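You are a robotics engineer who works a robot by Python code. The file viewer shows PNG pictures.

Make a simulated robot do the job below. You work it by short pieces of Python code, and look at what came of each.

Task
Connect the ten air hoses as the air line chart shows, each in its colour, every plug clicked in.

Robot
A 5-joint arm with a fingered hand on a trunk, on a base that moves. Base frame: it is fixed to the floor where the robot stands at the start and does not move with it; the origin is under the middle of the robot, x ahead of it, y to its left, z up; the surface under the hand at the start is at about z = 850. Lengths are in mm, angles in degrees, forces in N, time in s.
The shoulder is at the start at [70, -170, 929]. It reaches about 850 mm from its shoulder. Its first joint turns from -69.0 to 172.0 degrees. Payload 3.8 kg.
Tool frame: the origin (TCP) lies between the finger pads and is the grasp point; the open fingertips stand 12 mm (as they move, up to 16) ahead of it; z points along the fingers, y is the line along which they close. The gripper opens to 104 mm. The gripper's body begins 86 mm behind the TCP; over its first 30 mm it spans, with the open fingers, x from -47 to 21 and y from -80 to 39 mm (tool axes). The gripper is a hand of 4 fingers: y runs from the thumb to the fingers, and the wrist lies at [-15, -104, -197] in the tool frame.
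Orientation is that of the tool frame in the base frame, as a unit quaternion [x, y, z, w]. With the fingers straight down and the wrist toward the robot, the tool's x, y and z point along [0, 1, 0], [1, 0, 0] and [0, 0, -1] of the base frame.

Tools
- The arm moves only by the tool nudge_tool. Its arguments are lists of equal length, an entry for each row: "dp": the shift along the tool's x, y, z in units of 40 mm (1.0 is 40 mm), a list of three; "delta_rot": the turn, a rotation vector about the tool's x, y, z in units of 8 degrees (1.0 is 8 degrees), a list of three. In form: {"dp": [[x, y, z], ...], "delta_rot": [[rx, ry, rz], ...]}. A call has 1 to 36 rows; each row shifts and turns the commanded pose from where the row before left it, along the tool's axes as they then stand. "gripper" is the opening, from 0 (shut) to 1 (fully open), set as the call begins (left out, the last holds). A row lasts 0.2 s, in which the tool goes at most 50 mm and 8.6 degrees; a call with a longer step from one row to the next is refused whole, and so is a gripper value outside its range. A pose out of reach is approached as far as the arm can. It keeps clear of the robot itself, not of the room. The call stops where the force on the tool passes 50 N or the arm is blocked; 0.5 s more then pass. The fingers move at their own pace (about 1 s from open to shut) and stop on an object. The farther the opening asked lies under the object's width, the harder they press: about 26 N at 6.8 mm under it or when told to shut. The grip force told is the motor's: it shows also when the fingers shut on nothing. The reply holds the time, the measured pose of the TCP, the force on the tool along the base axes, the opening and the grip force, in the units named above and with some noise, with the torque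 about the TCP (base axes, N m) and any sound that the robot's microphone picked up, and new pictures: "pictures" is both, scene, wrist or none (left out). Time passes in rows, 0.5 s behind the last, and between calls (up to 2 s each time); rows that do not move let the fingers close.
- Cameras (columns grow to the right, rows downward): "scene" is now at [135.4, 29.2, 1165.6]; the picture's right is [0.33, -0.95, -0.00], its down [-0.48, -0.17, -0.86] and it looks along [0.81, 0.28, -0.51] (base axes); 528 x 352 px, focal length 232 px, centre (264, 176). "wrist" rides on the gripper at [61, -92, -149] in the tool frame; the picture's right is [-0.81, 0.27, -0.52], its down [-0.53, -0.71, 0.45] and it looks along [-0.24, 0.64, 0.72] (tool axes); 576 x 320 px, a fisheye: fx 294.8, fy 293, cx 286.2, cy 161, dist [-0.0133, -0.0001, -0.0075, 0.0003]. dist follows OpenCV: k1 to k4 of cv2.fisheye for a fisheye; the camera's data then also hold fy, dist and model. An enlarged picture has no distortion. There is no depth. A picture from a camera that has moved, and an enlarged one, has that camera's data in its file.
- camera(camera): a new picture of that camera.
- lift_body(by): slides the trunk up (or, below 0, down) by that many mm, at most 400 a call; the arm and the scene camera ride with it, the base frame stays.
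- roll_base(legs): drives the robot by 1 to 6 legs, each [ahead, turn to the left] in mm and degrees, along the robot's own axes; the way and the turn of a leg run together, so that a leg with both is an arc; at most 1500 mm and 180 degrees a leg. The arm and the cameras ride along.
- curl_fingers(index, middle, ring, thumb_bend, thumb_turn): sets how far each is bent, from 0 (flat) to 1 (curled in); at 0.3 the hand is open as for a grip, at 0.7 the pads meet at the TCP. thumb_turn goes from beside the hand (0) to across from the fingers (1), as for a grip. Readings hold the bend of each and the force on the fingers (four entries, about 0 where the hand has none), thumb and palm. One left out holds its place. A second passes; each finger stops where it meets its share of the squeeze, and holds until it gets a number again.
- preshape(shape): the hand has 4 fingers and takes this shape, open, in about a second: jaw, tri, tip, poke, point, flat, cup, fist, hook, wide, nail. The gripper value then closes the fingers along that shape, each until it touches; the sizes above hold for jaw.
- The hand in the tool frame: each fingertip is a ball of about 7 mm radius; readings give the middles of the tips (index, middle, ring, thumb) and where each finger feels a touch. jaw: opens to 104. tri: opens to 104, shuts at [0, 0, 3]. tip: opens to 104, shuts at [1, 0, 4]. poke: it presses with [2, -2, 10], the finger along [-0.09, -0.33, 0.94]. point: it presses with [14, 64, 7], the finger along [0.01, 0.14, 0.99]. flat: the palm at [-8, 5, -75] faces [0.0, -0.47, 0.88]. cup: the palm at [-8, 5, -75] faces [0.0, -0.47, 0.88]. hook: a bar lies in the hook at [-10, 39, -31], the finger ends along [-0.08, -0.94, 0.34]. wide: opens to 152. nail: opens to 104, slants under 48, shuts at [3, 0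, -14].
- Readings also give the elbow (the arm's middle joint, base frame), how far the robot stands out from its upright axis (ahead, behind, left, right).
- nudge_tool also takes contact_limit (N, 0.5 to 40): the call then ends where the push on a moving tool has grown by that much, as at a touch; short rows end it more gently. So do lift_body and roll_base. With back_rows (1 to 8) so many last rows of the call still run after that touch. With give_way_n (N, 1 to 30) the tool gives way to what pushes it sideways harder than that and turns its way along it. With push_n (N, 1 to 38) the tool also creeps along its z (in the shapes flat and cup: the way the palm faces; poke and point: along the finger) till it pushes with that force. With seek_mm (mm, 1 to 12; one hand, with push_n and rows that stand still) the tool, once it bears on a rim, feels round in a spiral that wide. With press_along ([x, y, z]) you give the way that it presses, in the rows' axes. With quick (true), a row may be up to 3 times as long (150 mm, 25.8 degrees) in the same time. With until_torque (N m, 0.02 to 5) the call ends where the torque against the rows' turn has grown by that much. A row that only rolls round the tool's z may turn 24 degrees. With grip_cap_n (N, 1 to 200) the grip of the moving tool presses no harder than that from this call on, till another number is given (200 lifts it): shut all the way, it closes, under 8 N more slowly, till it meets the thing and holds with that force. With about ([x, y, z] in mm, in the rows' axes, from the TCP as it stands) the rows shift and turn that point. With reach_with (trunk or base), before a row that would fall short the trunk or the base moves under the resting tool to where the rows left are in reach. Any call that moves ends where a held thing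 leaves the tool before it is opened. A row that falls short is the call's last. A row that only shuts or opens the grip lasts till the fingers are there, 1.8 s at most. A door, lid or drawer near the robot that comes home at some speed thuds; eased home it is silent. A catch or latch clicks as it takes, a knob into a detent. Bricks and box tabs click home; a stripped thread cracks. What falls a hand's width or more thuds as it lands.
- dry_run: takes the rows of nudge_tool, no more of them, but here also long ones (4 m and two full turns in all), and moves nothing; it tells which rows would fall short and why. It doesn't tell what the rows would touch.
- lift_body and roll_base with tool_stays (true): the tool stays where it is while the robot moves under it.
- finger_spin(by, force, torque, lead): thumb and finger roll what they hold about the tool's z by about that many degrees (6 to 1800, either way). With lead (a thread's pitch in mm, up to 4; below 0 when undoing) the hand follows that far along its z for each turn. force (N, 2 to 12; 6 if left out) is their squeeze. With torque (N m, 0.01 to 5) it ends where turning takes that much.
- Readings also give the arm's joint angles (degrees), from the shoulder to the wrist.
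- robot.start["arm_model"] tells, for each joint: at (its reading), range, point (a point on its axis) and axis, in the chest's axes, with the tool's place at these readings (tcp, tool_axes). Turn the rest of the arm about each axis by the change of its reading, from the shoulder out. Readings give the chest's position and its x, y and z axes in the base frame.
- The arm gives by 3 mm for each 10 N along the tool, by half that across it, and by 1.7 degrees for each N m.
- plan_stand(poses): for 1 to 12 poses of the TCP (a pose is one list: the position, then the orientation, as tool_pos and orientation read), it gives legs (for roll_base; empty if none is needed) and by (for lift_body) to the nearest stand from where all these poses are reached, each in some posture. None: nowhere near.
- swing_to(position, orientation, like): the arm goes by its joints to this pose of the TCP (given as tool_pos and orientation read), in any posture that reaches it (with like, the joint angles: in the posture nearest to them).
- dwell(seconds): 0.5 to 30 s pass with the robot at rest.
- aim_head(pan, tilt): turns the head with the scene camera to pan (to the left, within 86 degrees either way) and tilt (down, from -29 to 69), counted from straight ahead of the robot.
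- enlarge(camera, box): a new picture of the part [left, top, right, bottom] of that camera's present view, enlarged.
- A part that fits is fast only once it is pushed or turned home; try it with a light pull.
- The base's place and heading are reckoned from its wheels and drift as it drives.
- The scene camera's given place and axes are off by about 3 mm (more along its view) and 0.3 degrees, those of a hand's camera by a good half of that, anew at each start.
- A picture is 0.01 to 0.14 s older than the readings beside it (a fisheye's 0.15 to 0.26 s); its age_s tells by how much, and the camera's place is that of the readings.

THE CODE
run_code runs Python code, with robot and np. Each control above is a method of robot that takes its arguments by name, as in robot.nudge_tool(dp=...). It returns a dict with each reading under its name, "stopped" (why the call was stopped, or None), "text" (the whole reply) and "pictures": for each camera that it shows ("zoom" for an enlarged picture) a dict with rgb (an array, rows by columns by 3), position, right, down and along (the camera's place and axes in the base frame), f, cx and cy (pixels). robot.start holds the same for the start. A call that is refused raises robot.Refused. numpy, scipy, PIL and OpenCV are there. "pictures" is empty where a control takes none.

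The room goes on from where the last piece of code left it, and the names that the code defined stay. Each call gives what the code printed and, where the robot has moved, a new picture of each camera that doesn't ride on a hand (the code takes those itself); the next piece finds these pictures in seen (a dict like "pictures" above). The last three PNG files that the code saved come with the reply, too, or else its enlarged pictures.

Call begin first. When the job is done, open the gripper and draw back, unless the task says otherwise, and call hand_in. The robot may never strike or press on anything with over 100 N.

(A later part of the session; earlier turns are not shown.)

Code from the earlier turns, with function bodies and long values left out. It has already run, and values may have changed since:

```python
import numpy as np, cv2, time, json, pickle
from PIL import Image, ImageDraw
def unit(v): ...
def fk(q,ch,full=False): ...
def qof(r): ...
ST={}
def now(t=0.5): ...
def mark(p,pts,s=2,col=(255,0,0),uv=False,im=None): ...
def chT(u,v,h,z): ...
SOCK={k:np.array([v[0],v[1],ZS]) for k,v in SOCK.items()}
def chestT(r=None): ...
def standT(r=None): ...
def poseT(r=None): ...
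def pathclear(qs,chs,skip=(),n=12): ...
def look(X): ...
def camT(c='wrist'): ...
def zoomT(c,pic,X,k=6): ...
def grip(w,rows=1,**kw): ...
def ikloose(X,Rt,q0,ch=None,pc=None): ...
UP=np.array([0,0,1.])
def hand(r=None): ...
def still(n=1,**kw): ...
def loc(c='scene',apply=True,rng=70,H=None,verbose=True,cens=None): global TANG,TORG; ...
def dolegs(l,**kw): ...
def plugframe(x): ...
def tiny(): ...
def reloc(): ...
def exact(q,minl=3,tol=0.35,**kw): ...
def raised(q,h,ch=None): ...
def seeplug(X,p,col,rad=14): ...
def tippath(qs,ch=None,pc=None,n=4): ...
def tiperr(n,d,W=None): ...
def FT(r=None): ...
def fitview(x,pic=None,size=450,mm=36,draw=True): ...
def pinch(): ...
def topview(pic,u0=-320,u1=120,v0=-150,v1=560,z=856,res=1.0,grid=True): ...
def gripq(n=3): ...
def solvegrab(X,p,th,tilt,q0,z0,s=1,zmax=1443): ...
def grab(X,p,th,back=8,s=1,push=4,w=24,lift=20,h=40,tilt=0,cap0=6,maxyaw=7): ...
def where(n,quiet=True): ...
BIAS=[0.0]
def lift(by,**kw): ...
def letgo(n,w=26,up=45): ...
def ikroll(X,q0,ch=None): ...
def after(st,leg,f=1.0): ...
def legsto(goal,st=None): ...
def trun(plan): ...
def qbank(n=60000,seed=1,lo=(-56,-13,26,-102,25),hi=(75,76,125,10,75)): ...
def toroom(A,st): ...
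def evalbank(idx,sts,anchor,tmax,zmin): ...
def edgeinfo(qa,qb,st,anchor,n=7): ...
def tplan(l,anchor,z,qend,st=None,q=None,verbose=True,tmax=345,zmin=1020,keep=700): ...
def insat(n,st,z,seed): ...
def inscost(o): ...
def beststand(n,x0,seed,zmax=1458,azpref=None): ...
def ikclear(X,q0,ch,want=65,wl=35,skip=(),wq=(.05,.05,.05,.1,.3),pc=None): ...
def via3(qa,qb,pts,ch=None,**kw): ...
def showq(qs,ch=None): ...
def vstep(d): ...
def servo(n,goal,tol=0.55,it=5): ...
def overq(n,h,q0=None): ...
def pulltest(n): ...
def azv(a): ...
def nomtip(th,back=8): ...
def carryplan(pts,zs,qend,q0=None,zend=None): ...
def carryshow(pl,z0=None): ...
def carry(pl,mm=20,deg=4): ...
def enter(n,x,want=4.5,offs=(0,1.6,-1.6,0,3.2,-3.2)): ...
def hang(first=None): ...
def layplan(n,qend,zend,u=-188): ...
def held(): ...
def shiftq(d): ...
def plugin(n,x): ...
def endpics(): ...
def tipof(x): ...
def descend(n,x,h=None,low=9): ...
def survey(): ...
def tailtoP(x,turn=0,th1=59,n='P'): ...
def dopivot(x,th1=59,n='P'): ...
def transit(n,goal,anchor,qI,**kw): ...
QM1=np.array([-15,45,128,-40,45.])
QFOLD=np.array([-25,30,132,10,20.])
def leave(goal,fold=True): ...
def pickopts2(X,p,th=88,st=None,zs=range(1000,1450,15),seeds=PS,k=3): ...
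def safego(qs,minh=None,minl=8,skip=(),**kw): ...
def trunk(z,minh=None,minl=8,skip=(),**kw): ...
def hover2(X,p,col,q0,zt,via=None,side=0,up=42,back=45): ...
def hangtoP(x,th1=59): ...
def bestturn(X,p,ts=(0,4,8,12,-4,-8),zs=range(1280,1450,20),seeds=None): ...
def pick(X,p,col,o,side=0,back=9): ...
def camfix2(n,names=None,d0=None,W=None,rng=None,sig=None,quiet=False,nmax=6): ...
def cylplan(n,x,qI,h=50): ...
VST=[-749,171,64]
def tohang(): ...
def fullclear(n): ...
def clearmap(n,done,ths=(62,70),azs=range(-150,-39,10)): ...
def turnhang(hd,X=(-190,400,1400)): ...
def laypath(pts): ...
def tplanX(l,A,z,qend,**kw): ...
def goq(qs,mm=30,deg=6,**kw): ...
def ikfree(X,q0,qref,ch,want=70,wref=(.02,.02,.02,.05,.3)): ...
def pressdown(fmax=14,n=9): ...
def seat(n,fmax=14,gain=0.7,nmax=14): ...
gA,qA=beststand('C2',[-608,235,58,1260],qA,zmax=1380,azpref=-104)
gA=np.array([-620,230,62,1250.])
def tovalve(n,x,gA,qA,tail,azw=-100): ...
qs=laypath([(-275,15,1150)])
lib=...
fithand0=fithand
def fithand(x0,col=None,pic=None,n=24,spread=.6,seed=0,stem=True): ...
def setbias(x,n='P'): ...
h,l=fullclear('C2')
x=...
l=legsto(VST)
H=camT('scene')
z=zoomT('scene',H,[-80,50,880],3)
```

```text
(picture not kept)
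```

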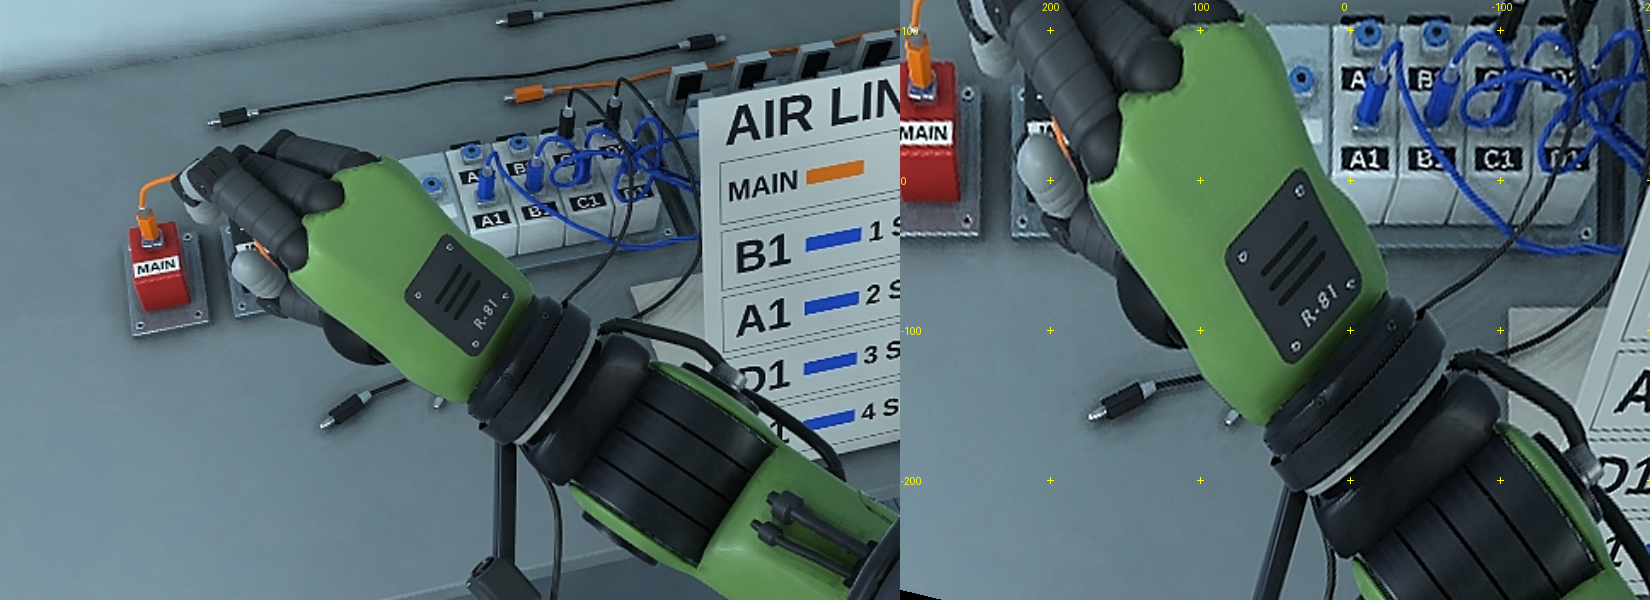

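```python
tiny()
X,p=np.array([-147,152,856.1]),azv(116)
t,o=bestturn(X,p,ts=(40,36,44,48,32)); dolegs([0,0,t*1.01]); reloc(); print(standT())
o=pickopts2(X,p,zs=range(o[1]-20,o[1]+21,10),seeds=[o[2]],k=1)[0]
X,p=hover2(X,p,'k',o[2],o[1]); W=camT()
Image.fromarray(np.hstack([cv2.resize(W['rgb'],(900,500)),cv2.resize(ST['pv'],(500,500))])).save('a.png')
```

```text
turn 40 cost 0.02 z 1400 [-46.  60.  85. -18.  90.] {'th': 87.9, 'yaw': -0.0, 'tilt': 0.2}
legs [[0.0, 40.0]] stand [-749.2  176.1   65.4 1475.2] 
[-749.36  175.3    64.4  1475.2 ]
cost 0.05 z 1410 [-44.  58.  82. -17.  88.] hard 130 {'th': 88.0, 'yaw': -0.0, 'tilt': 0.3}
plug [-150.89  152.38  856.1 ] az 112.1 score 182 off [-0.77 -2.23 -0.77]
at 2994 s; hardest press of base, trunk or arm so far: 42 N; pictures: scene, t.png, a.png
```

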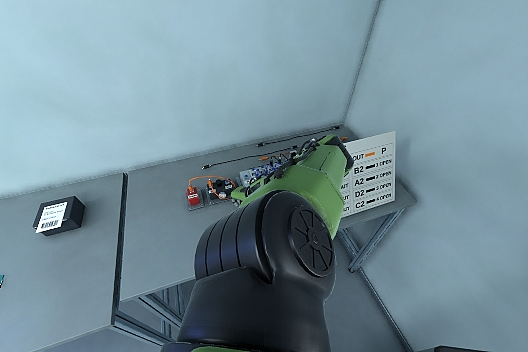

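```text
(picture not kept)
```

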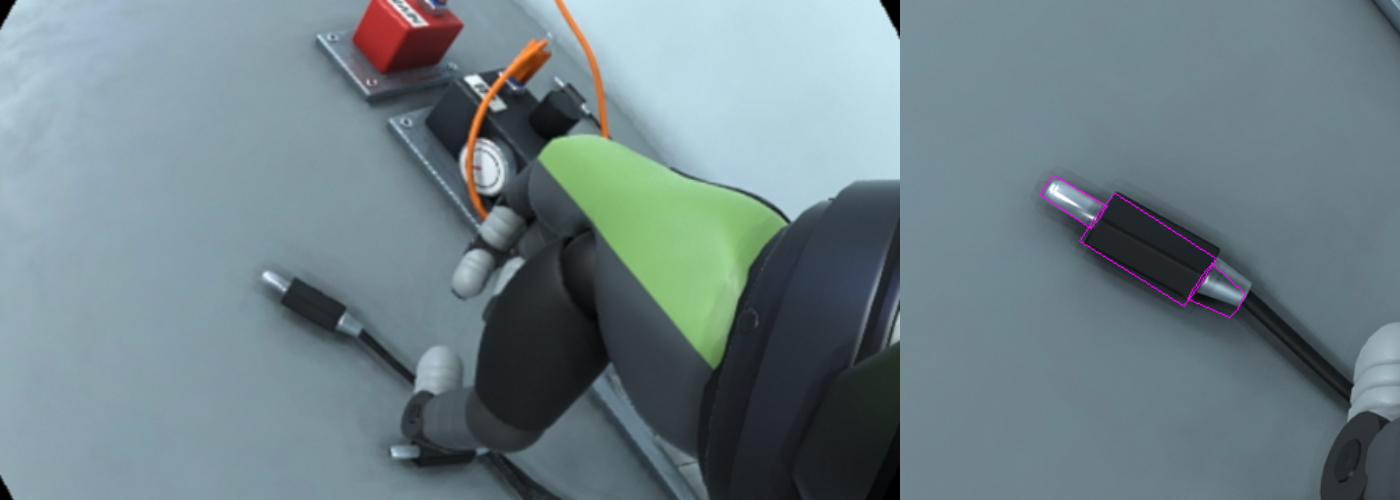

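```python
tiny()
ST['col']='k'; p=azv(114.5); X=X+[0.5,0,0]
x0=grab(X,p,88,back=9); now(1); g=gripq(); print(g); x=fithand(x0); ST['tip']=tipof(x)
assert g[0]<2.2 and g[2]>20
x=tailtoP(x,0); x=dopivot(x,54); now(2); x=fithand(x,n=12)
Image.fromarray(np.hstack([cv2.resize(camT()['rgb'],(810,450)),fitview(x)])).save('a.png')
nomtip(69); g2,qI2=beststand('4O',[-397,89,43,1408],[0,49,22,-89,53],zmax=1440); ST['tip']=tipof(x)
```

```text
grab [87.9, -0.2, -0.0] down [1.5 1.2 1.1] (1.3, 0.2) on table (1.2, 15.1, 25.8) lifted (0.2, 13.2, 25.7)
(0.5, 12.4, 26.0)
inhand th=-87.3 yaw=-1.6 roll=-12 tip=[ 36.4  -2.7 -11.8] (+-0.0) score=0.39 axis-mid=[-0.   0.1  1. ] grip at -8.3
inhand th=-88.4 yaw=-0.9 roll=-13 tip=[ 36.5  -2.4 -12.4] (+-0.0) score=0.43 axis-mid=[-0.1 -0.3  1.8] grip at -8.6
pivot plan cost 0.84 z 1214 [-44.  84.  87. -90.  48.] [   9.   66.   58. -102.   32.] low [15. 24. 28. 29. 19. 16. 20. 21. 13.] hard 113
inhand th=-86.9 yaw=-0.3 roll=-21 tip=[ 37.   -1.9 -12.2] (+-0.0) score=0.44 axis-mid=[-0.  -0.5  0.4] grip at -8.8
fix [ 1.7 -0.4 -0.9] P:0.66/0.0 A2:0.64/0.1
inhand th=-85.3 yaw=-2.4 roll=-23 tip=[ 36.7  -3.4 -11.9] (+-0.0) score=0.43 axis-mid=[-0.   0.2  0.5] grip at -8.6
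fix [1.8 0.4 0.7] P:0.85/0.0 OUT:0.81/0.1
over P [-1.6 -1.6  9.8] lean [0.6 0.8]
enter 0 [-0.2  0.3  2.3] 1.5:-0.3 3.0:2.2 4.9:2.8 at along -0.7 side 0.2
inhand th=-85.6 yaw=-2.8 roll=-22 tip=[ 36.5  -3.3 -12.1] (+-0.0) score=0.42 axis-mid=[-0.   0.1  0.2] grip at -8.8
pivot F [[-0.5, -0.3, 0.2], [0.2, -0.6, 1.2], [-0.2, -0.7, 0.6]] out 0.1 []
inhand th=-58.2 yaw=1.5 roll=-27 tip=[31.3 -1.5  2.3] (+-0.2) score=0.39 axis-mid=[ 0.3 -1.  -0.4] grip at -8.3
(3.1, 13.5, 25.8)
inhand th=-58.2 yaw=-0.1 roll=-28 tip=[31.5 -2.7  2.2] (+-2.4) score=0.39 axis-mid=[ 0.5 -1.  -0.8] grip at -7.7
4O stand [-413.    7.   47. 1440.] cost 1.24 [  1.  45.  25. -94.  58.] e 0.0 hard 52 low 19 arm 64 base 50 az -118
at 3055 s; hardest press of base, trunk or arm so far: 42 N; pictures: scene, t.png, a.png
```

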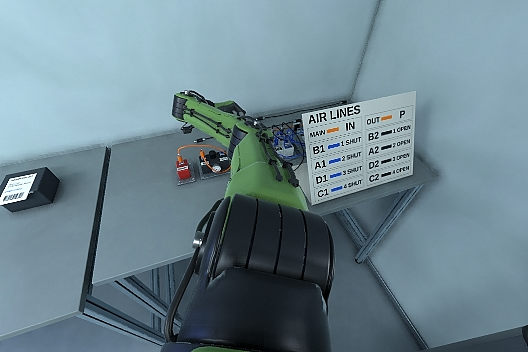

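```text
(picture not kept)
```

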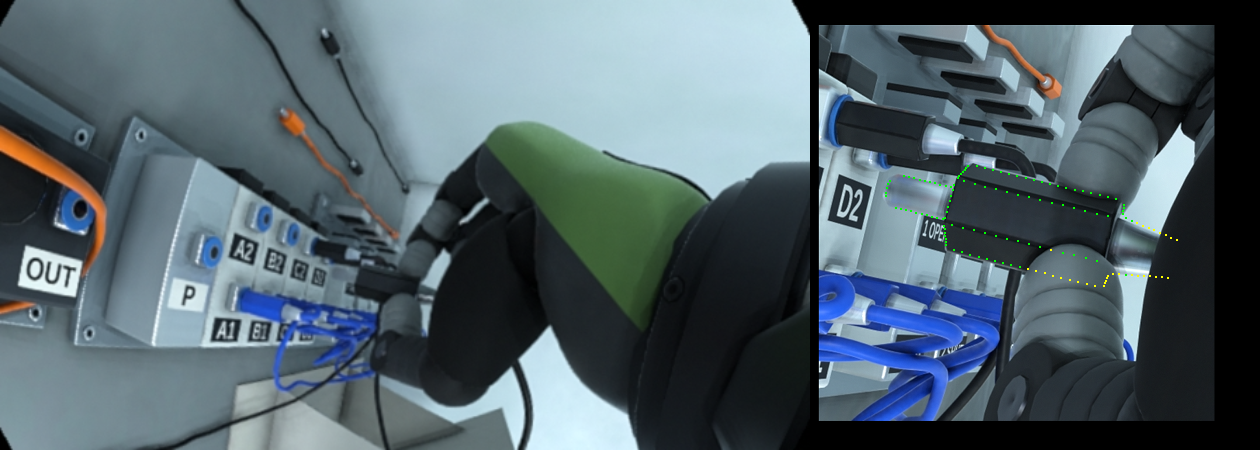

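```python
tiny()
now(4); print(gripq(3))
nomtip(68); g2,qI2=beststand('4O',[-410,40,46,1430],qI2,zmax=1430); ST['tip']=tipof(x)
ST['anchor']='C2'; transit('4O',g2,'C2',qI2)
x,qs,qI=cylplan('4O',x,qI2,h=60); ST['qback']=qof(ST['r'])
Image.fromarray(np.hstack([ST['mid'],cv2.resize(camT()['rgb'],(634,352))])).save('a.png')
```

```text
(2.4, 12.8, 25.8)
4O stand [-404.   30.   44. 1430.] cost 1.19 [  2.  46.  25. -95.  58.] e 0.0 hard 53 low 24 arm 70 base 51 az -121
cost 18.4 bad [] hard 56 low 121 tether 294 last [ 74. 127. 262.] base 61 end [-409.   20.   43. 1474.]
stand [-584.    96.3  -25.9 1472.7] (3.2, 13.7, 25.8)
loc n=8/8 score=0.85 rot=1.92 shift=[ 4.04 24.36] res=0.7 MAIN IN OUT P A1 B1 C1 B2
cost 13.4 bad [] hard 63 low 122 tether 335 last [ 61. 121. 247.] base 51 end [-404.   30.   44. 1473.]
ees)
joints allow a turn about the tool's z of: [0.0, 0.0]
trunk travel left (down, up): [-926.0, 14.0]
robot x, y, heading: [2.9, 335.3, -20.4]
stands out: [664.0, 272.0, 309.0, 309.0]
chest position: [5.8, 332.7, 1473.1]
chest axes: [[0.9396, -0.3422, 0.0], [0.3422, 0.9396, 0.0001], [0.0, -0.0001, 1.0]]
head pan, tilt: [19.0, 58.2]
hardest press of base, trunk or arm so far: 42 N
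stops so far: 1
Traceback (most recent call last):
  File "code262", line 4, in <module>
    ST['anchor']='C2'; transit('4O',g2,'C2',qI2)
                       ~~~~~~~^^^^^^^^^^^^^^^^^^
Exception: fell short by 90
at 3103 s; hardest press of base, trunk or arm so far: 42 N; pictures: scene, t.png
```

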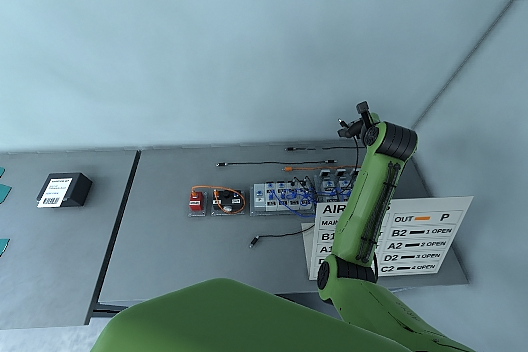

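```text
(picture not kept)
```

```python
tiny()
print(ST['r']['text'][:700]); print(standT(),qof(ST['r']),pinch(),gripq(1))
```

```text
time_s: 3103.2
tool_pos: [579.4, 82.5, 1177.1]
orientation: [0.885, 0.294, 0.325, -0.155]
force: [0.3, -0.2, 0.7]
ft_torque: [-0.03, -0.02, -0.03]
width: 6.5
finger_force: 26.3
shape: nail
bend: [0.75, 1.0, 1.0, 0.5, 1.0]
finger forces: [21.5, 0.0, 0.0, 0.1, 21.6, 0.0]
fingertips: [[3.9, 9.1, -13.5], [-7.9, -1.9, -59.4], [-24.9, -4.5, -65.5], [3.3, -12.7, -15.8]]
touch: [[3.6, 5.5, -11.3], -, -, [4.1, -7.7, -13.5]]
joint angles: [22.4, -10.9, 0.0, 104.4, 0.0, -77.9, 47.2]
elbow: [182.7, 157.5, 1175.6]
out of reach, approached as far as the arm can: row 1 (row 1: the arm would meet the robot's body; short by 21.0 mm and 2.0 degrees)
joints allow a turn about the tool's z of: [0.0, 0.0]
trunk 
[-494.63   65.36  -21.66 1473.1 ] [ 22.4 -10.9 104.4 -77.9  47.2] [  65.87 -206.41 1189.45] (3.3, 12.6, 25.9)
at 3104 s; hardest press of base, trunk or arm so far: 42 N; pictures: scene, t.png
```

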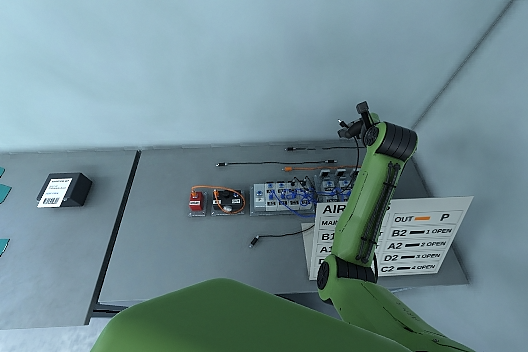

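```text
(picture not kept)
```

```python
tiny()
lib='''
def okbody(Q): Q=np.atleast_2d(Q); return Q[:,1]>=-3-0.25*np.maximum(0,Q[:,0]-32)+0.55*np.maximum(0,16-Q[:,0])
_b=qbank(90000); _k=okbody(_b[0]); BANK=tuple(a[_k] for a in _b[:4])+(_b[4],)
def transit2(n,goal,anchor,**kw):
    chg=chT(*goal[:3],1474); qe=ikclear(SOCK[n]*[0,1,1]+[130,150,150],np.array([-21,55,105,-100,50.]),chg)
    l=legsto(goal); plan=tplan(l,anchor,standT()[3],qe,verbose=False,**kw); trun(plan); H=look([10,100,900]); loc(H=H); print(standT().round(1),qof(ST['r']),pinch().round())
def transit(n,goal,anchor,qI,**kw):
    chg=chT(*goal[:3],1474); qe=ikclear(SOCK[n]*[0,1,1]+[130,150,150],np.array([-21,55,105,-100,50.]),chg)
    trunk(1474); l=legsto(goal); l[0]*=1.02; plan=tplan(l,anchor,1474,qe,verbose=False,**kw)
    dr=[i for i,(q_,leg) in enumerate(plan) if leg[0]]; k=dr[0]+max(1,len(dr)//2)
    trun(plan[:k]); H=look([10,0,900]); loc(H=H); ST['mid']=zoomT('scene',H,[0,-120,900],2.6)['rgb']; transit2(n,goal,anchor,**kw)
'''
open('lib83.py','w').write(lib); exec(lib)
safego(qof(ST['r'])+[0,8,0,0,0],mm=15)
transit2('4O',g2,'C2',tmax=360)
x,qs,qI=cylplan('4O',x,qI2,h=60); ST['qback']=qof(ST['r'])
Image.fromarray(np.hstack([ST['mid'],cv2.resize(camT()['rgb'],(634,352))])).save('a.png')
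```

```text
cost 12.8 bad [] hard 57 low 112 tether 318 last [ 83. 120. 226.] base 51 end [-404.   30.   44. 1473.]
stand [-405.6   30.    45.5 1472.2] (-0.0, 13.1, 26.0)
loc n=7/7 score=0.83 rot=-1.25 shift=[ 0.42 -9.3 ] res=0.9 MAIN IN OUT P A2 B2 C2
[-406.1   30.7   44.2 1472.2] [-30.1  57.3 108.8 -91.1  46.9] [ 155. -197. 1044.]
inhand th=-69.1 yaw=-0.3 roll=-26 tip=[34.1 -1.4 -2.2] (+-0.0) score=0.43 axis-mid=[-0.2  0.3  0.5] grip at -7.9
cost 1.24 z 1426 [  3.  46.  24. -96.  56.] e 0.0 hard 52 low 25 arm 70 base 52 az -122
[ -18.   48.   63. -104.   50.] [  71. -389. 1008.] x [ 0.18  0.24 -0.95] z [-0.72 -0.63 -0.29] hard 78 low 74
[   1.   47.   28. -100.   56.] [  50. -412. 1004.] x [ 0.33  0.05 -0.94] z [-0.89 -0.31 -0.33] hard 65 low 64
[[150, -274, 1032], [120, -340, 1017], [71, -389, 1008], [71, -403, 1007], [64, -411, 1005], [50, -412, 1004]] [ 65.  64. 122.]
at 3130 s; hardest press of base, trunk or arm so far: 42 N; pictures: scene, t.png, a.png
```

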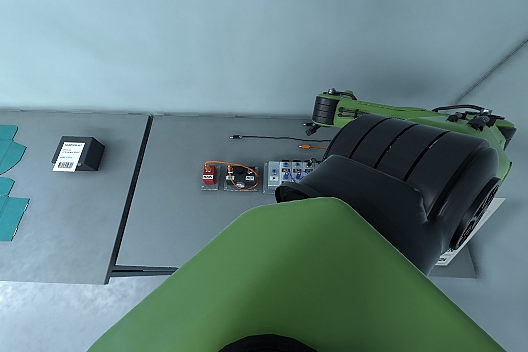

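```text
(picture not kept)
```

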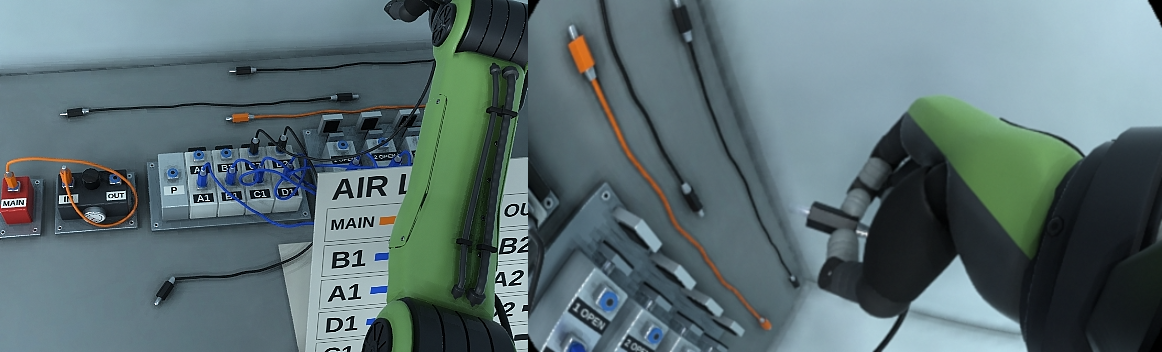

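```python
tiny()
safego(qs,mm=14,deg=3); now(); held(); print(FT())
x=fithand(x,n=16); ST['tip']=tipof(x); ST['d']=camfix2('4O'); print(tiperr('4O',ST['d'],ST['W']))
Image.fromarray(np.array(mark(ST['W'],[SOCK['4O']-ST['d']],2))).save('a.png')
```

```text
[ 0.    0.22 -0.41]
inhand th=-67.8 yaw=0.3 roll=29 tip=[34.4 -2.4 -4.2] (+-0.0) score=0.40 axis-mid=[ 0.7 -1.3 -1.8] grip at -7.9
fix [ 2.7 -1.8  0.7] 4O:0.66/0.0 3O:0.63/0.1
(array([ 2.07, -4.37, 62.18]), array([-0.04, -0.05, -1.  ]))
at 3137 s; hardest press of base, trunk or arm so far: 42 N; pictures: scene, t.png, a.png
```

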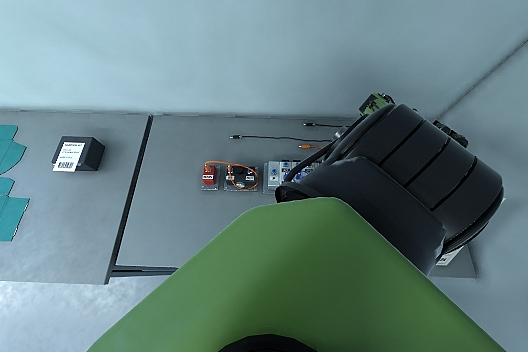

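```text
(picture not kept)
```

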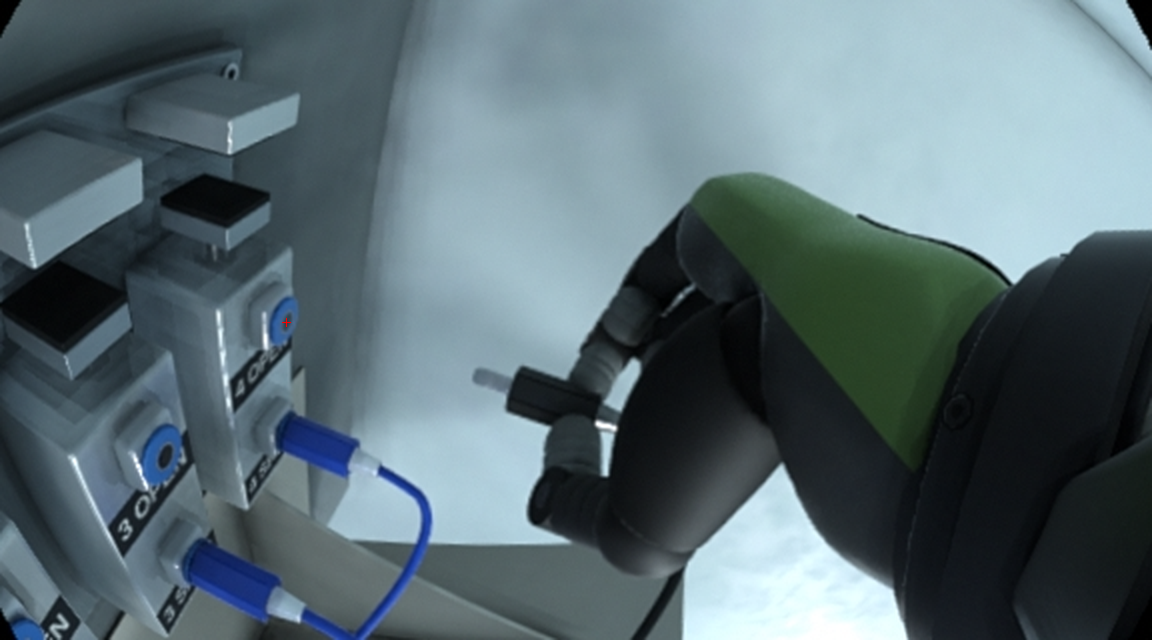

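```python
tiny()
def descend2(n,x,low=9):
    e=where(n)
    for h in (e[2],e[2]-10,e[2]-20,e[2]-30,e[2]-40,e[2]+12):
        if h<low: continue
        try: q=overq(n,h)
        except AssertionError: continue
        if q[2]>=17: break
    safego(q,mm=8,deg=2,minl=3,skip=[n]); now(); e=where(n)
    trunk(standT()[3]-e[2]+low,minl=2,skip=[n]); now(); x=fithand(x,n=10,spread=.3); ST['tip']=tipof(x); e=where(n,False)
    print('over',n,e.round(1),'lean',np.degrees(-tiperr(n,ST['d'])[1][:2]).round(1),qof(ST['r']).round(),'z %.0f'%standT()[3]); return x
x=descend2('4O',x); setbias(x,'4O'); h,l=fullclear('4O')
if l>2 and h>25:
    x=plugin('4O',x); letgo('4O',up=min(45,1482-standT()[3])); endpics(); print(pinch(),qof(ST['r']),standT())
```

```text
inhand th=-67.7 yaw=-0.1 roll=29 tip=[34.4 -2.7 -4.4] (+-0.0) score=0.40 axis-mid=[ 0.8 -1.3 -2. ] grip at -7.9
fix [ 2.4 -0.6 -0.4] 4O:0.69/0.0 3O:0.67/0.2
over 4O [0.5 0.2 9.1] lean [-0.  -0.1] [  6.  46.  19. -93.  57.] z 1451
at depth: hard 62 [24 23 27 36 39 44 24 30 34 37 45 40 40 54 50 71 77 78 50 51 59 32 55] arm 74
enter 0 [1.3 2.1 2.4] 0.5:0.1 2.6:1.9 3.3:3.8 5.5:4.0 at along -1.7 side -0.2
inhand th=-67.7 yaw=-1.2 roll=29 tip=[33.8 -2.9 -4.4] (+-0.2) score=0.42 axis-mid=[ 0.6 -0.9 -1.5] grip at -8.2
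5.5:3.5(0.3,0.9|0,-2) 5.8:5.8(0.4,1.0|0,-2) 7.4:8.3(0.5,0.7|-0,-2) 8.4:11.4(0.5,-0.2|-1,-1) ['heard: snap'] 11.6:8.6(0.2,0.3|0,-0) 12.1:10.8(0.4,0.5|-0,-1) 12.9:16.4(0.4,0.5|-1,-0)
snap True [-1.3 -0.4 16.4]
pull [16.9, 1.7, -4.7] depth 10.0 []
let go [-0.2 -0.   0.1]  []
[  46.67 -409.05  977.43] [  6.4  46.2  19.1 -94.2  56.5] [-405.6    31.06   44.18 1473.3 ]
at 3168 s; hardest press of base, trunk or arm so far: 42 N; pictures: scene, t.png, a.png
```

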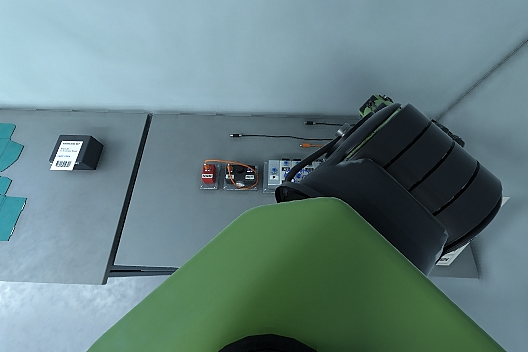

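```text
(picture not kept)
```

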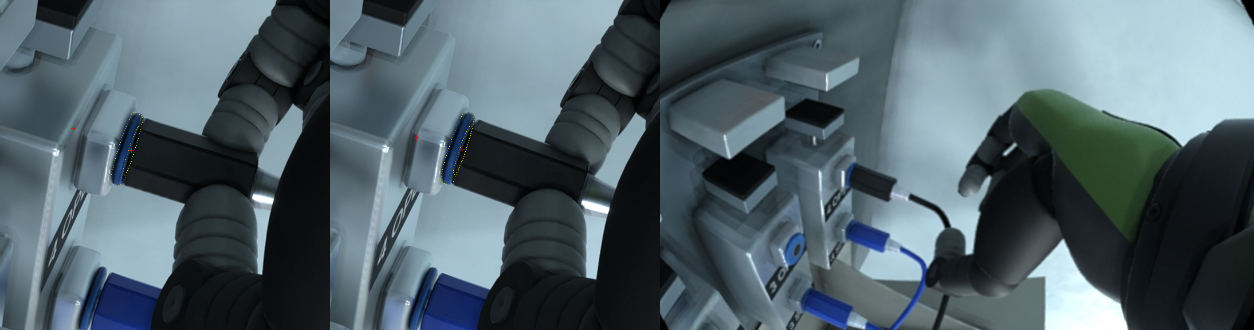

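```python
tiny()
trunk(1482,minl=-3); safego([qs[1],qs[0],ST['qback']],mm=14,deg=3,minl=3); now(); print(FT())
leave(VST)
X,p=np.array([-143,62,856.1]),azv(143)
try: t,o=bestturn(X,p,ts=(0,-8,-16,-24,-32,-40,-48,8),zs=range(1200,1450,25),seeds=[[-45,60,85,-18,90],[-20,30,80,-10,40],[0,10,80,-20,0]])
except Exception as er: print(er)
Image.fromarray(cv2.resize(ST['mid'],(1056,704))).save('a.png')
```

```text
[-0.  -0.2 -0.1]
legs [[0.0, -68.0], [-185.0, 0.0]] stand [-575.4  114.8  -25.9 1483.7] 
legs [[0.0, 4.0], [-185.0, 0.0], [0.0, 84.0]] stand [-753.9  170.6   65.4 1483.7] 
[-754.4  170.6   63.1 1483.7]
turn 8 cost 4.12 z 1425 [-47.  54.  49.  29.  69.] {'th': 88.1, 'yaw': -0.1, 'tilt': -0.0}
at 3195 s; hardest press of base, trunk or arm so far: 42 N; pictures: scene, t.png, a.png
```

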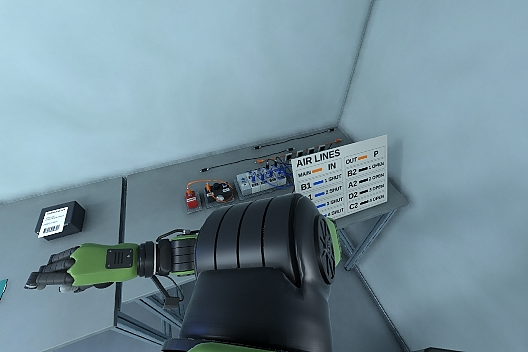

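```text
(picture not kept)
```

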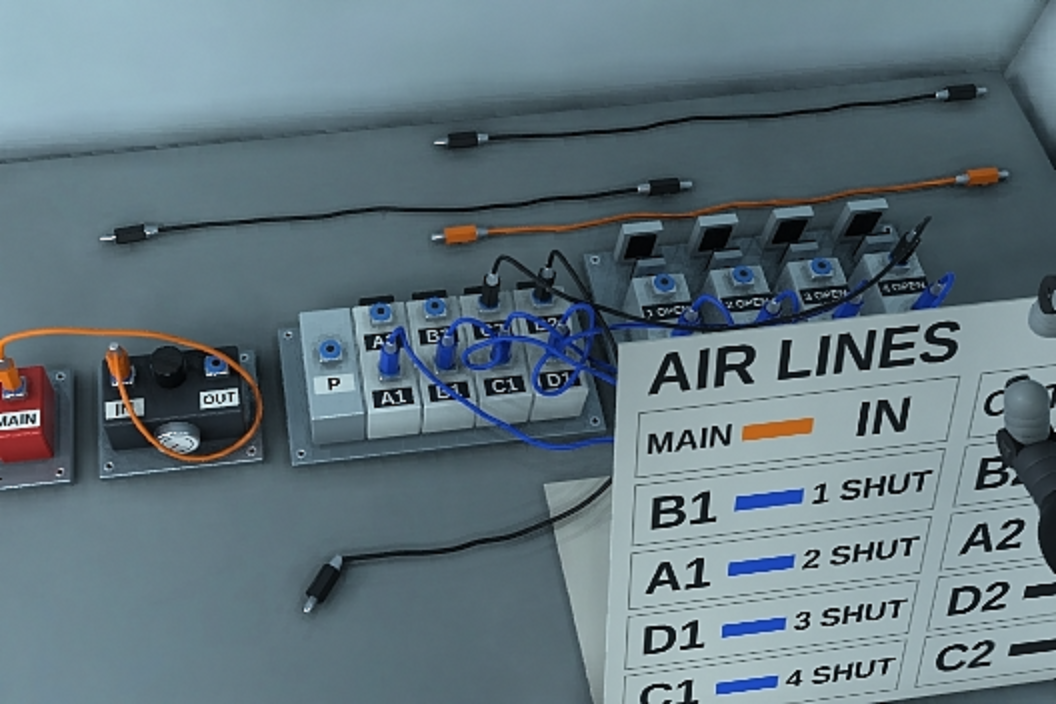

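```python
tiny()
p=azv(113); t,o=bestturn(X,p,ts=(0,4,8,12,-4)); 
if t: dolegs([0,0,t])
o=pickopts2(X,p,zs=range(o[1]-20,o[1]+21,10),seeds=[o[2]],k=1)[0]
st=standT(); Rt=fk(o[2],chT(*st[:3],o[1]))[1]; zv=min(o[1]+42,1482); qv=ikloose(X+42*UP-45*p,Rt,o[2],chT(*st[:3],zv))
safego([raised(qv,90),qv],mm=30); trunk(zv); now()
X,p0=seeplug(X,azv(143),'k',rad=22)
Image.fromarray(np.hstack([cv2.resize(camT()['rgb'],(900,500)),cv2.resize(ST['pv'],(500,500))])).save('a.png')
```

```text
turn 0 cost 0.15 z 1440 [-43.  53.  67.  -3.  85.] {'th': 87.8, 'yaw': 0.1, 'tilt': -0.5}
cost 0.03 z 1450 [-40.  51.  64.  -3.  82.] hard 57 {'th': 88.2, 'yaw': -0.1, 'tilt': 0.2}
Traceback (most recent call last):
  File "code268", line 6, in <module>
    safego([raised(qv,90),qv],mm=30); trunk(zv); now()
    ~~~~~~^^^^^^^^^^^^^^^^^^^^^^^^^^
Exception: path not clear (np.float64(19.6), np.float64(42.2), np.float64(179.6))
at 3195 s; hardest press of base, trunk or arm so far: 42 N; pictures: t.png
```

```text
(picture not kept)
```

```python
tiny()
qv=ikloose(X+42*UP-30*p,Rt,o[2],chT(*st[:3],zv)); qr=raised(qv,60); q0=qof(ST['r']); showq([q0,qr,qv]); print(qr.round())
ql=ikloose(X+np.array([0,90,90]),Rt,qv); showq([ql]); print(np.round(pathclear([q0,ql,qv],chestT())),tippath([q0,ql,qv]))
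```

```text
[-26.  30. 132.  10.  20.] [-425.  475. 1285.] x [-0.98  0.09 -0.15] z [ 0.13  0.95 -0.27] hard 286 low 321
[-61.  71.  76.  -4. 108.] [-131.   35.  959.] x [-0.38  0.92  0.01] z [-0.15 -0.05 -0.99] hard 67 low 81
[-42.  53.  62.   1.  84.] [-131.   34.  900.] x [-0.39  0.92  0.03] z [-0.01  0.03 -1.  ] hard 47 low 42
[-61.  71.  76.  -4. 108.]
[-43.  59.  86. -23.  90.] [-143.  152.  946.] x [-0.39  0.92  0.03] z [ 0.02  0.04 -1.  ] hard 162 low 86
[ 47.  42. 180.] [[-371, 449, 1153], [-306, 378, 1042], [-229, 273, 970], [-143, 152, 946], [-136, 124, 932], [-131, 95, 920], [-130, 65, 909], [-131, 34, 900]]
at 3195 s; hardest press of base, trunk or arm so far: 42 N; pictures: t.png
```

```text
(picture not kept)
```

```python
tiny()
safego([ql,qv],mm=22,deg=5); now()
X,p0=seeplug(X,azv(143),'k',rad=22)
Image.fromarray(np.hstack([cv2.resize(camT()['rgb'],(900,500)),cv2.resize(ST['pv'],(500,500))])).save('a.png')
```

```text
plug [-145.88   64.98  856.1 ] az 144.7 score 186 off [-0.15 -0.21  2.18]
at 3203 s; hardest press of base, trunk or arm so far: 42 N; pictures: scene, t.png, a.png
```

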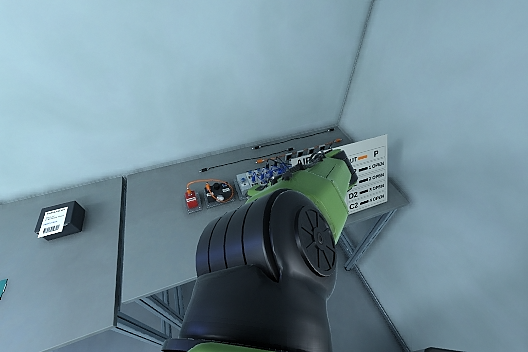

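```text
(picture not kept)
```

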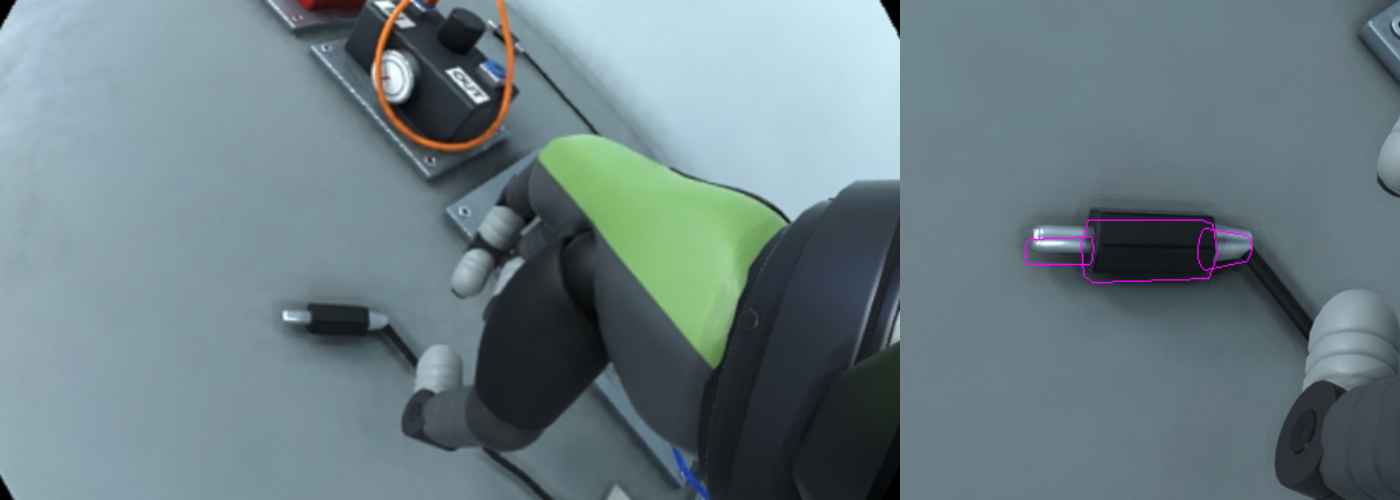

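```python
tiny()
X=X+2.0*np.cross(-UP,p0)
grip(34,2,grip_cap_n=200); zc=standT()[3]; q,z,info=solvegrab(X-ST['off']+2*UP,p,88,0,qof(ST['r']),zc-40); print(info)
exact(q,minl=0,mm=20); lift(z+12-standT()[3]); lift(-18,contact_limit=3); lift(1.5)
still(8,gripper=0,grip_cap_n=6); hand()
safego(shiftq(12*p+2*UP),mm=4,minl=-5); grip(26,3,grip_cap_n=200); lift(40)
X=X+12*p; exact(ikloose(X+42*UP-35*p,poseT()[1],qof(ST['r'])),mm=20); X,p0=seeplug(X,azv(120),'k',rad=16)
Image.fromarray(np.hstack([cv2.resize(camT()['rgb'],(900,500)),cv2.resize(ST['pv'],(500,500))])).save('a.png')
```

```text
{'th': 87.6, 'yaw': 0.7, 'tilt': -0.2}
w 9.7 ff 5.7 [6.2, 0.0, 0.0, 0.1, 7.4, 0.1] tips [3.8, 11.5, -14.5] [2.6, -14.4, -15.0] touch [[2.4, 4.5, -10.0], None, None, [4.5, -8.5, -10.6]] F [-0.5, -0.33, 1.89] 
plug [-152.73   78.19  856.1 ] az 112.4 score 177 off [-0.5  -0.48 -0.32]
at 3216 s; hardest press of base, trunk or arm so far: 42 N; pictures: scene, t.png, a.png
```

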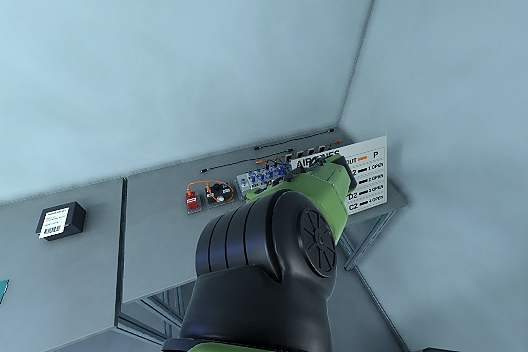

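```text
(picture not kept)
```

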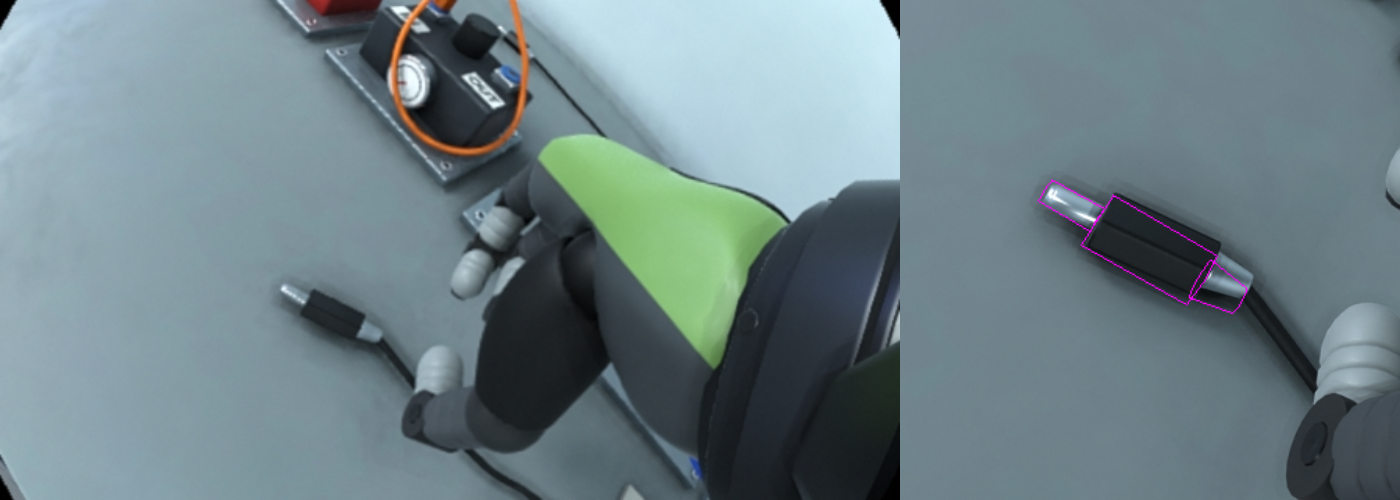

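```python
tiny()
import inspect,glob,re
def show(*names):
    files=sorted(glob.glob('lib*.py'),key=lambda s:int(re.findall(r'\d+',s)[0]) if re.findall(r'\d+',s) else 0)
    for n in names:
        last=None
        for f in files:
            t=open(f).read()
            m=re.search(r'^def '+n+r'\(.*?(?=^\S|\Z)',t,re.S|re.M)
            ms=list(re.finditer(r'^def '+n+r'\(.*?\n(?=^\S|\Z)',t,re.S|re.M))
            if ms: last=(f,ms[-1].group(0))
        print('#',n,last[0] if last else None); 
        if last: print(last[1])
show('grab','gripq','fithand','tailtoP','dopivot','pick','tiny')
print(X,p0,standT())
```

```text
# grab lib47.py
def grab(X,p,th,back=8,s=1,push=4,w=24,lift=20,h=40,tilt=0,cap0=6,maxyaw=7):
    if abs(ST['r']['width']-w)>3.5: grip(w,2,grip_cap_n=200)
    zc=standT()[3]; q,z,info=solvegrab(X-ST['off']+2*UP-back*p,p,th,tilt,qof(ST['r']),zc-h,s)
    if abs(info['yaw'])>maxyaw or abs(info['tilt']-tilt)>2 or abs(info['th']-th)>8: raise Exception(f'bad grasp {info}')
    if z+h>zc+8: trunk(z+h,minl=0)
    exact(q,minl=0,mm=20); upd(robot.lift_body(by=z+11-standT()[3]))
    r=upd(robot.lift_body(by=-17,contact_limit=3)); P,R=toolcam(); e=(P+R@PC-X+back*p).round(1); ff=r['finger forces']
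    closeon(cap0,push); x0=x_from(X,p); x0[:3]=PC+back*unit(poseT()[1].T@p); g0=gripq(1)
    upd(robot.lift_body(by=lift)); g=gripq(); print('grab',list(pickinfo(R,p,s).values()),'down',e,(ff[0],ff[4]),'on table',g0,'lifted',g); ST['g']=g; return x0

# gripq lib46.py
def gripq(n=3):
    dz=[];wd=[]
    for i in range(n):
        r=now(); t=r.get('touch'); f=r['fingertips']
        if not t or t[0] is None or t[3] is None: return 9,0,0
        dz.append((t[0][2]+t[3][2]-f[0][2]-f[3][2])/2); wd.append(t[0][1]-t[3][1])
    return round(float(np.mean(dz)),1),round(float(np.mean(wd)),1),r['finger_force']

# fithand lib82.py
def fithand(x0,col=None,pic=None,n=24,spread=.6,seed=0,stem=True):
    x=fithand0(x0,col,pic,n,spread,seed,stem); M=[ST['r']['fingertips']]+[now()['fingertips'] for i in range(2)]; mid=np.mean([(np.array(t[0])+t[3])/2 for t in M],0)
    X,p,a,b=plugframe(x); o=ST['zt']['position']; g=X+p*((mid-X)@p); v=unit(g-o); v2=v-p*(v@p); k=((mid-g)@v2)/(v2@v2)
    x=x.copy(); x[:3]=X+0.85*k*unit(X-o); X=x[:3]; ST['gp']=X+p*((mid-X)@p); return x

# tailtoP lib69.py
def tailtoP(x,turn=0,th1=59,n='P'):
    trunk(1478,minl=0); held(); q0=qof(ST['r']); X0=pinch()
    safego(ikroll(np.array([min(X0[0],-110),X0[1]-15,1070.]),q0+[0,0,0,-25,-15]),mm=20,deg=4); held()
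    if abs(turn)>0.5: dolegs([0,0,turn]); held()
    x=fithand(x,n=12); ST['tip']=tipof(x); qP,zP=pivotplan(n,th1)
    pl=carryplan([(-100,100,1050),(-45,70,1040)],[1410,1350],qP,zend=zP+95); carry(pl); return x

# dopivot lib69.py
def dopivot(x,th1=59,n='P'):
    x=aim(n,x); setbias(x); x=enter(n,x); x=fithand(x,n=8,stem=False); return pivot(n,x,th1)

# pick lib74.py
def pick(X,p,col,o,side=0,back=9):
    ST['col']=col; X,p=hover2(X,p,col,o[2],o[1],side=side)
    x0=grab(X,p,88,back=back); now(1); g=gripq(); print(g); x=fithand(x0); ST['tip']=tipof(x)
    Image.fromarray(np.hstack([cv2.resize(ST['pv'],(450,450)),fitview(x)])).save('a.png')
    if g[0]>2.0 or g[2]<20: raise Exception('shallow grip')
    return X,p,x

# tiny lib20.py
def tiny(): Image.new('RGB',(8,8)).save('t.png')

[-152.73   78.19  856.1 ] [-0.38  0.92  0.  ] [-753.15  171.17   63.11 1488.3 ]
at 3216 s; hardest press of base, trunk or arm so far: 42 N; pictures: t.png
```

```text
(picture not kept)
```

```python
tiny()
ST['col']='k'
p=azv(115); Xg=X+np.array([1.0,0,0])
x0=grab(Xg,p,88,back=9); now(1); g=gripq(); print(g); x=fithand(x0); ST['tip']=tipof(x); print(x, ST['tip'])
fv=fitview(x); Image.fromarray(fv).save('a.png')
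```

```text
grab [87.5, 0.8, -0.3] down [ 0.4 -1.4  1.3] (1.1, 0.6) on table (2.0, 14.1, 25.4) lifted (0.9, 12.4, 25.9)
(0.4, 13.8, 25.6)
inhand th=-85.8 yaw=-2.2 roll=-13 tip=[ 36.5  -3.  -10.4] (+-0.4) score=0.40 axis-mid=[-0.1 -0.3  1.6] grip at -8.4
[ 11.99  -2.6  -13.09 -85.78  -2.19 -12.99] (array([ 36.81,  -3.55, -11.26]), array([ 1.  , -0.04,  0.07]))
at 3229 s; hardest press of base, trunk or arm so far: 42 N; pictures: scene, t.png, a.png
```

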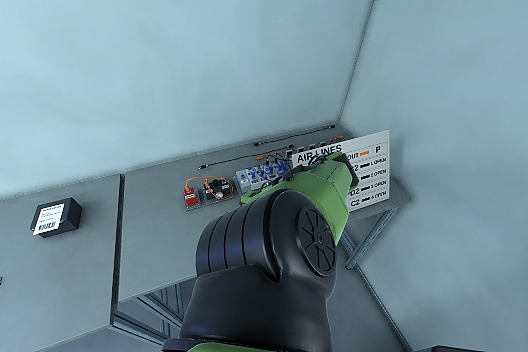

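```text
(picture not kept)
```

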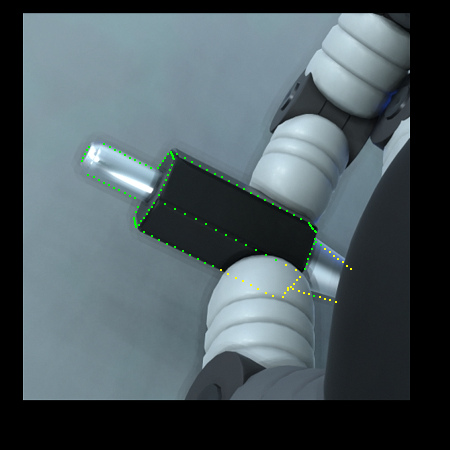

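```python
tiny()
x=tailtoP(x,64-standT()[2]); print(standT(), gripq())
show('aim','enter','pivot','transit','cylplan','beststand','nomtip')
```

```text
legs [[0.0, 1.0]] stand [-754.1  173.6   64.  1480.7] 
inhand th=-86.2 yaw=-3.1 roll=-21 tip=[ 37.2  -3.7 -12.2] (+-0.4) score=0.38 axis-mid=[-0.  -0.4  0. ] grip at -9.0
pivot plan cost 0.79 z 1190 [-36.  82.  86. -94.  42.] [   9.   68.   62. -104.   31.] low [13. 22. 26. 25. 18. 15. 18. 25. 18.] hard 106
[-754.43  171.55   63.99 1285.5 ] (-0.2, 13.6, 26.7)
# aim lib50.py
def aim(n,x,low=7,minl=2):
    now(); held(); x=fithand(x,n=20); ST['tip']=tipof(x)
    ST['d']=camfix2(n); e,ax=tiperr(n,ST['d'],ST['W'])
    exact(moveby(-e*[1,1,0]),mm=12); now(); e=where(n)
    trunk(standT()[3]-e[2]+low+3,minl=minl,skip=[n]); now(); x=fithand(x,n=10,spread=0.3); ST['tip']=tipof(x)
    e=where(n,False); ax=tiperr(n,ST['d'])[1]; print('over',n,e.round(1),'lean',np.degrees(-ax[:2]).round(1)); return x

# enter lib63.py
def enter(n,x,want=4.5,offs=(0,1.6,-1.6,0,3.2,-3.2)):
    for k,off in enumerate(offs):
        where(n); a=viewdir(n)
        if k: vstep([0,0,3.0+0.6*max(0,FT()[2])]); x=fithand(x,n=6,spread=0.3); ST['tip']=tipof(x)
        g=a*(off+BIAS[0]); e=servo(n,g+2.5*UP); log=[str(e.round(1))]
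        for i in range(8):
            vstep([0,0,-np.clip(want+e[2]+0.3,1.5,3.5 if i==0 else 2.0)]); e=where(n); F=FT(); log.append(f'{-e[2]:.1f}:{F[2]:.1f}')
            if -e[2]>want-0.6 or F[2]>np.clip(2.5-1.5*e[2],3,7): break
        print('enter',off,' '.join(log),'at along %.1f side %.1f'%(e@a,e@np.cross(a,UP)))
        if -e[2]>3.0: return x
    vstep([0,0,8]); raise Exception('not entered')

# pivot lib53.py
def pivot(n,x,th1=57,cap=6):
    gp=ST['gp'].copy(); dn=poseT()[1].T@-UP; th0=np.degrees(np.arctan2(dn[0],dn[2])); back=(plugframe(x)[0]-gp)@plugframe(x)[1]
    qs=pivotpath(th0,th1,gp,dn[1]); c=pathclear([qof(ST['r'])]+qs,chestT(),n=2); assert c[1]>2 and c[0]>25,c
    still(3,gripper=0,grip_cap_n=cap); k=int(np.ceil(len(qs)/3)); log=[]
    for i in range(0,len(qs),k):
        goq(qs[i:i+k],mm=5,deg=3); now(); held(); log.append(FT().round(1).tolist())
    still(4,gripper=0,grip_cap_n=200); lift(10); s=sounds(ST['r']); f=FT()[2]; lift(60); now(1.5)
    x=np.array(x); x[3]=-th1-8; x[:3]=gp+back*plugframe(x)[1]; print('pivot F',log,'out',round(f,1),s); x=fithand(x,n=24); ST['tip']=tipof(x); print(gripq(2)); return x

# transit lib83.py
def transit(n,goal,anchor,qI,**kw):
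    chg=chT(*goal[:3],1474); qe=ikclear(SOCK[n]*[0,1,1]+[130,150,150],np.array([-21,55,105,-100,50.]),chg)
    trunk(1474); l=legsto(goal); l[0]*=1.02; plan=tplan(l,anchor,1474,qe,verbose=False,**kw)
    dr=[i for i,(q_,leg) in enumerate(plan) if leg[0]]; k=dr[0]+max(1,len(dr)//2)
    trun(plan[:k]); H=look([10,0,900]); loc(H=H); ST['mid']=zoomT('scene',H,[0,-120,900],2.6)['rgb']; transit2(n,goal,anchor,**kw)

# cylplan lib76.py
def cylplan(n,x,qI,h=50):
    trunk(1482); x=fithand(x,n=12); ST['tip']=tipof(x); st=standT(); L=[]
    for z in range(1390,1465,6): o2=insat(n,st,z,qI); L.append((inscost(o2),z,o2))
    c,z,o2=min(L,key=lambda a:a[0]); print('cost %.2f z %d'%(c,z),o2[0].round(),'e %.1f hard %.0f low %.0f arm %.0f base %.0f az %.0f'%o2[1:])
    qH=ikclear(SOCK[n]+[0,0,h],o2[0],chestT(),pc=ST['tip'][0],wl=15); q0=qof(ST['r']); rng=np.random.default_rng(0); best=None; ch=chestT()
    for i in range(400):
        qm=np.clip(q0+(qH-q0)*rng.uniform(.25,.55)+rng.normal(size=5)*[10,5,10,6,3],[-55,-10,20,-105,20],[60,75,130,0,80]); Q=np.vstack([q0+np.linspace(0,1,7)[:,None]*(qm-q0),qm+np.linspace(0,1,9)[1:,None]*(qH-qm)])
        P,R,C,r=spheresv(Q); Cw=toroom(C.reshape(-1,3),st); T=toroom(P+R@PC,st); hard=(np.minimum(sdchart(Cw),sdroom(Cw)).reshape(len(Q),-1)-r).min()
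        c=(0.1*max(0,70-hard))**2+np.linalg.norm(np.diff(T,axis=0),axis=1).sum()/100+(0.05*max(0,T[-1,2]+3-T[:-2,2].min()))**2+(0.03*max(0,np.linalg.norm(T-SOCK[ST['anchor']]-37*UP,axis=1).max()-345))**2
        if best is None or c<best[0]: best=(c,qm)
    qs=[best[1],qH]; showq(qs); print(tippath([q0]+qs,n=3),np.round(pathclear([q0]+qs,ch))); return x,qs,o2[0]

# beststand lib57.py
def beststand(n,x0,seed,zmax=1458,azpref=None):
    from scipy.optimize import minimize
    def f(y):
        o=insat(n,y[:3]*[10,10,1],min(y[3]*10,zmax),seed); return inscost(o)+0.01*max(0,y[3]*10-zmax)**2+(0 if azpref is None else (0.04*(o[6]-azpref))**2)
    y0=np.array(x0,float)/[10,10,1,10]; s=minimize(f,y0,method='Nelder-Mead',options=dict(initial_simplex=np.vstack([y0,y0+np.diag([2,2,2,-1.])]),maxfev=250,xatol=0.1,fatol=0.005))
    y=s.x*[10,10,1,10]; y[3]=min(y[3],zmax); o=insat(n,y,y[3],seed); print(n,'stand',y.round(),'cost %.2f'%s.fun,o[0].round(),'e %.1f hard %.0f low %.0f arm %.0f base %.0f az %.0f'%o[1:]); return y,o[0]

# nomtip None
at 3246 s; hardest press of base, trunk or arm so far: 42 N; pictures: scene, t.png
```

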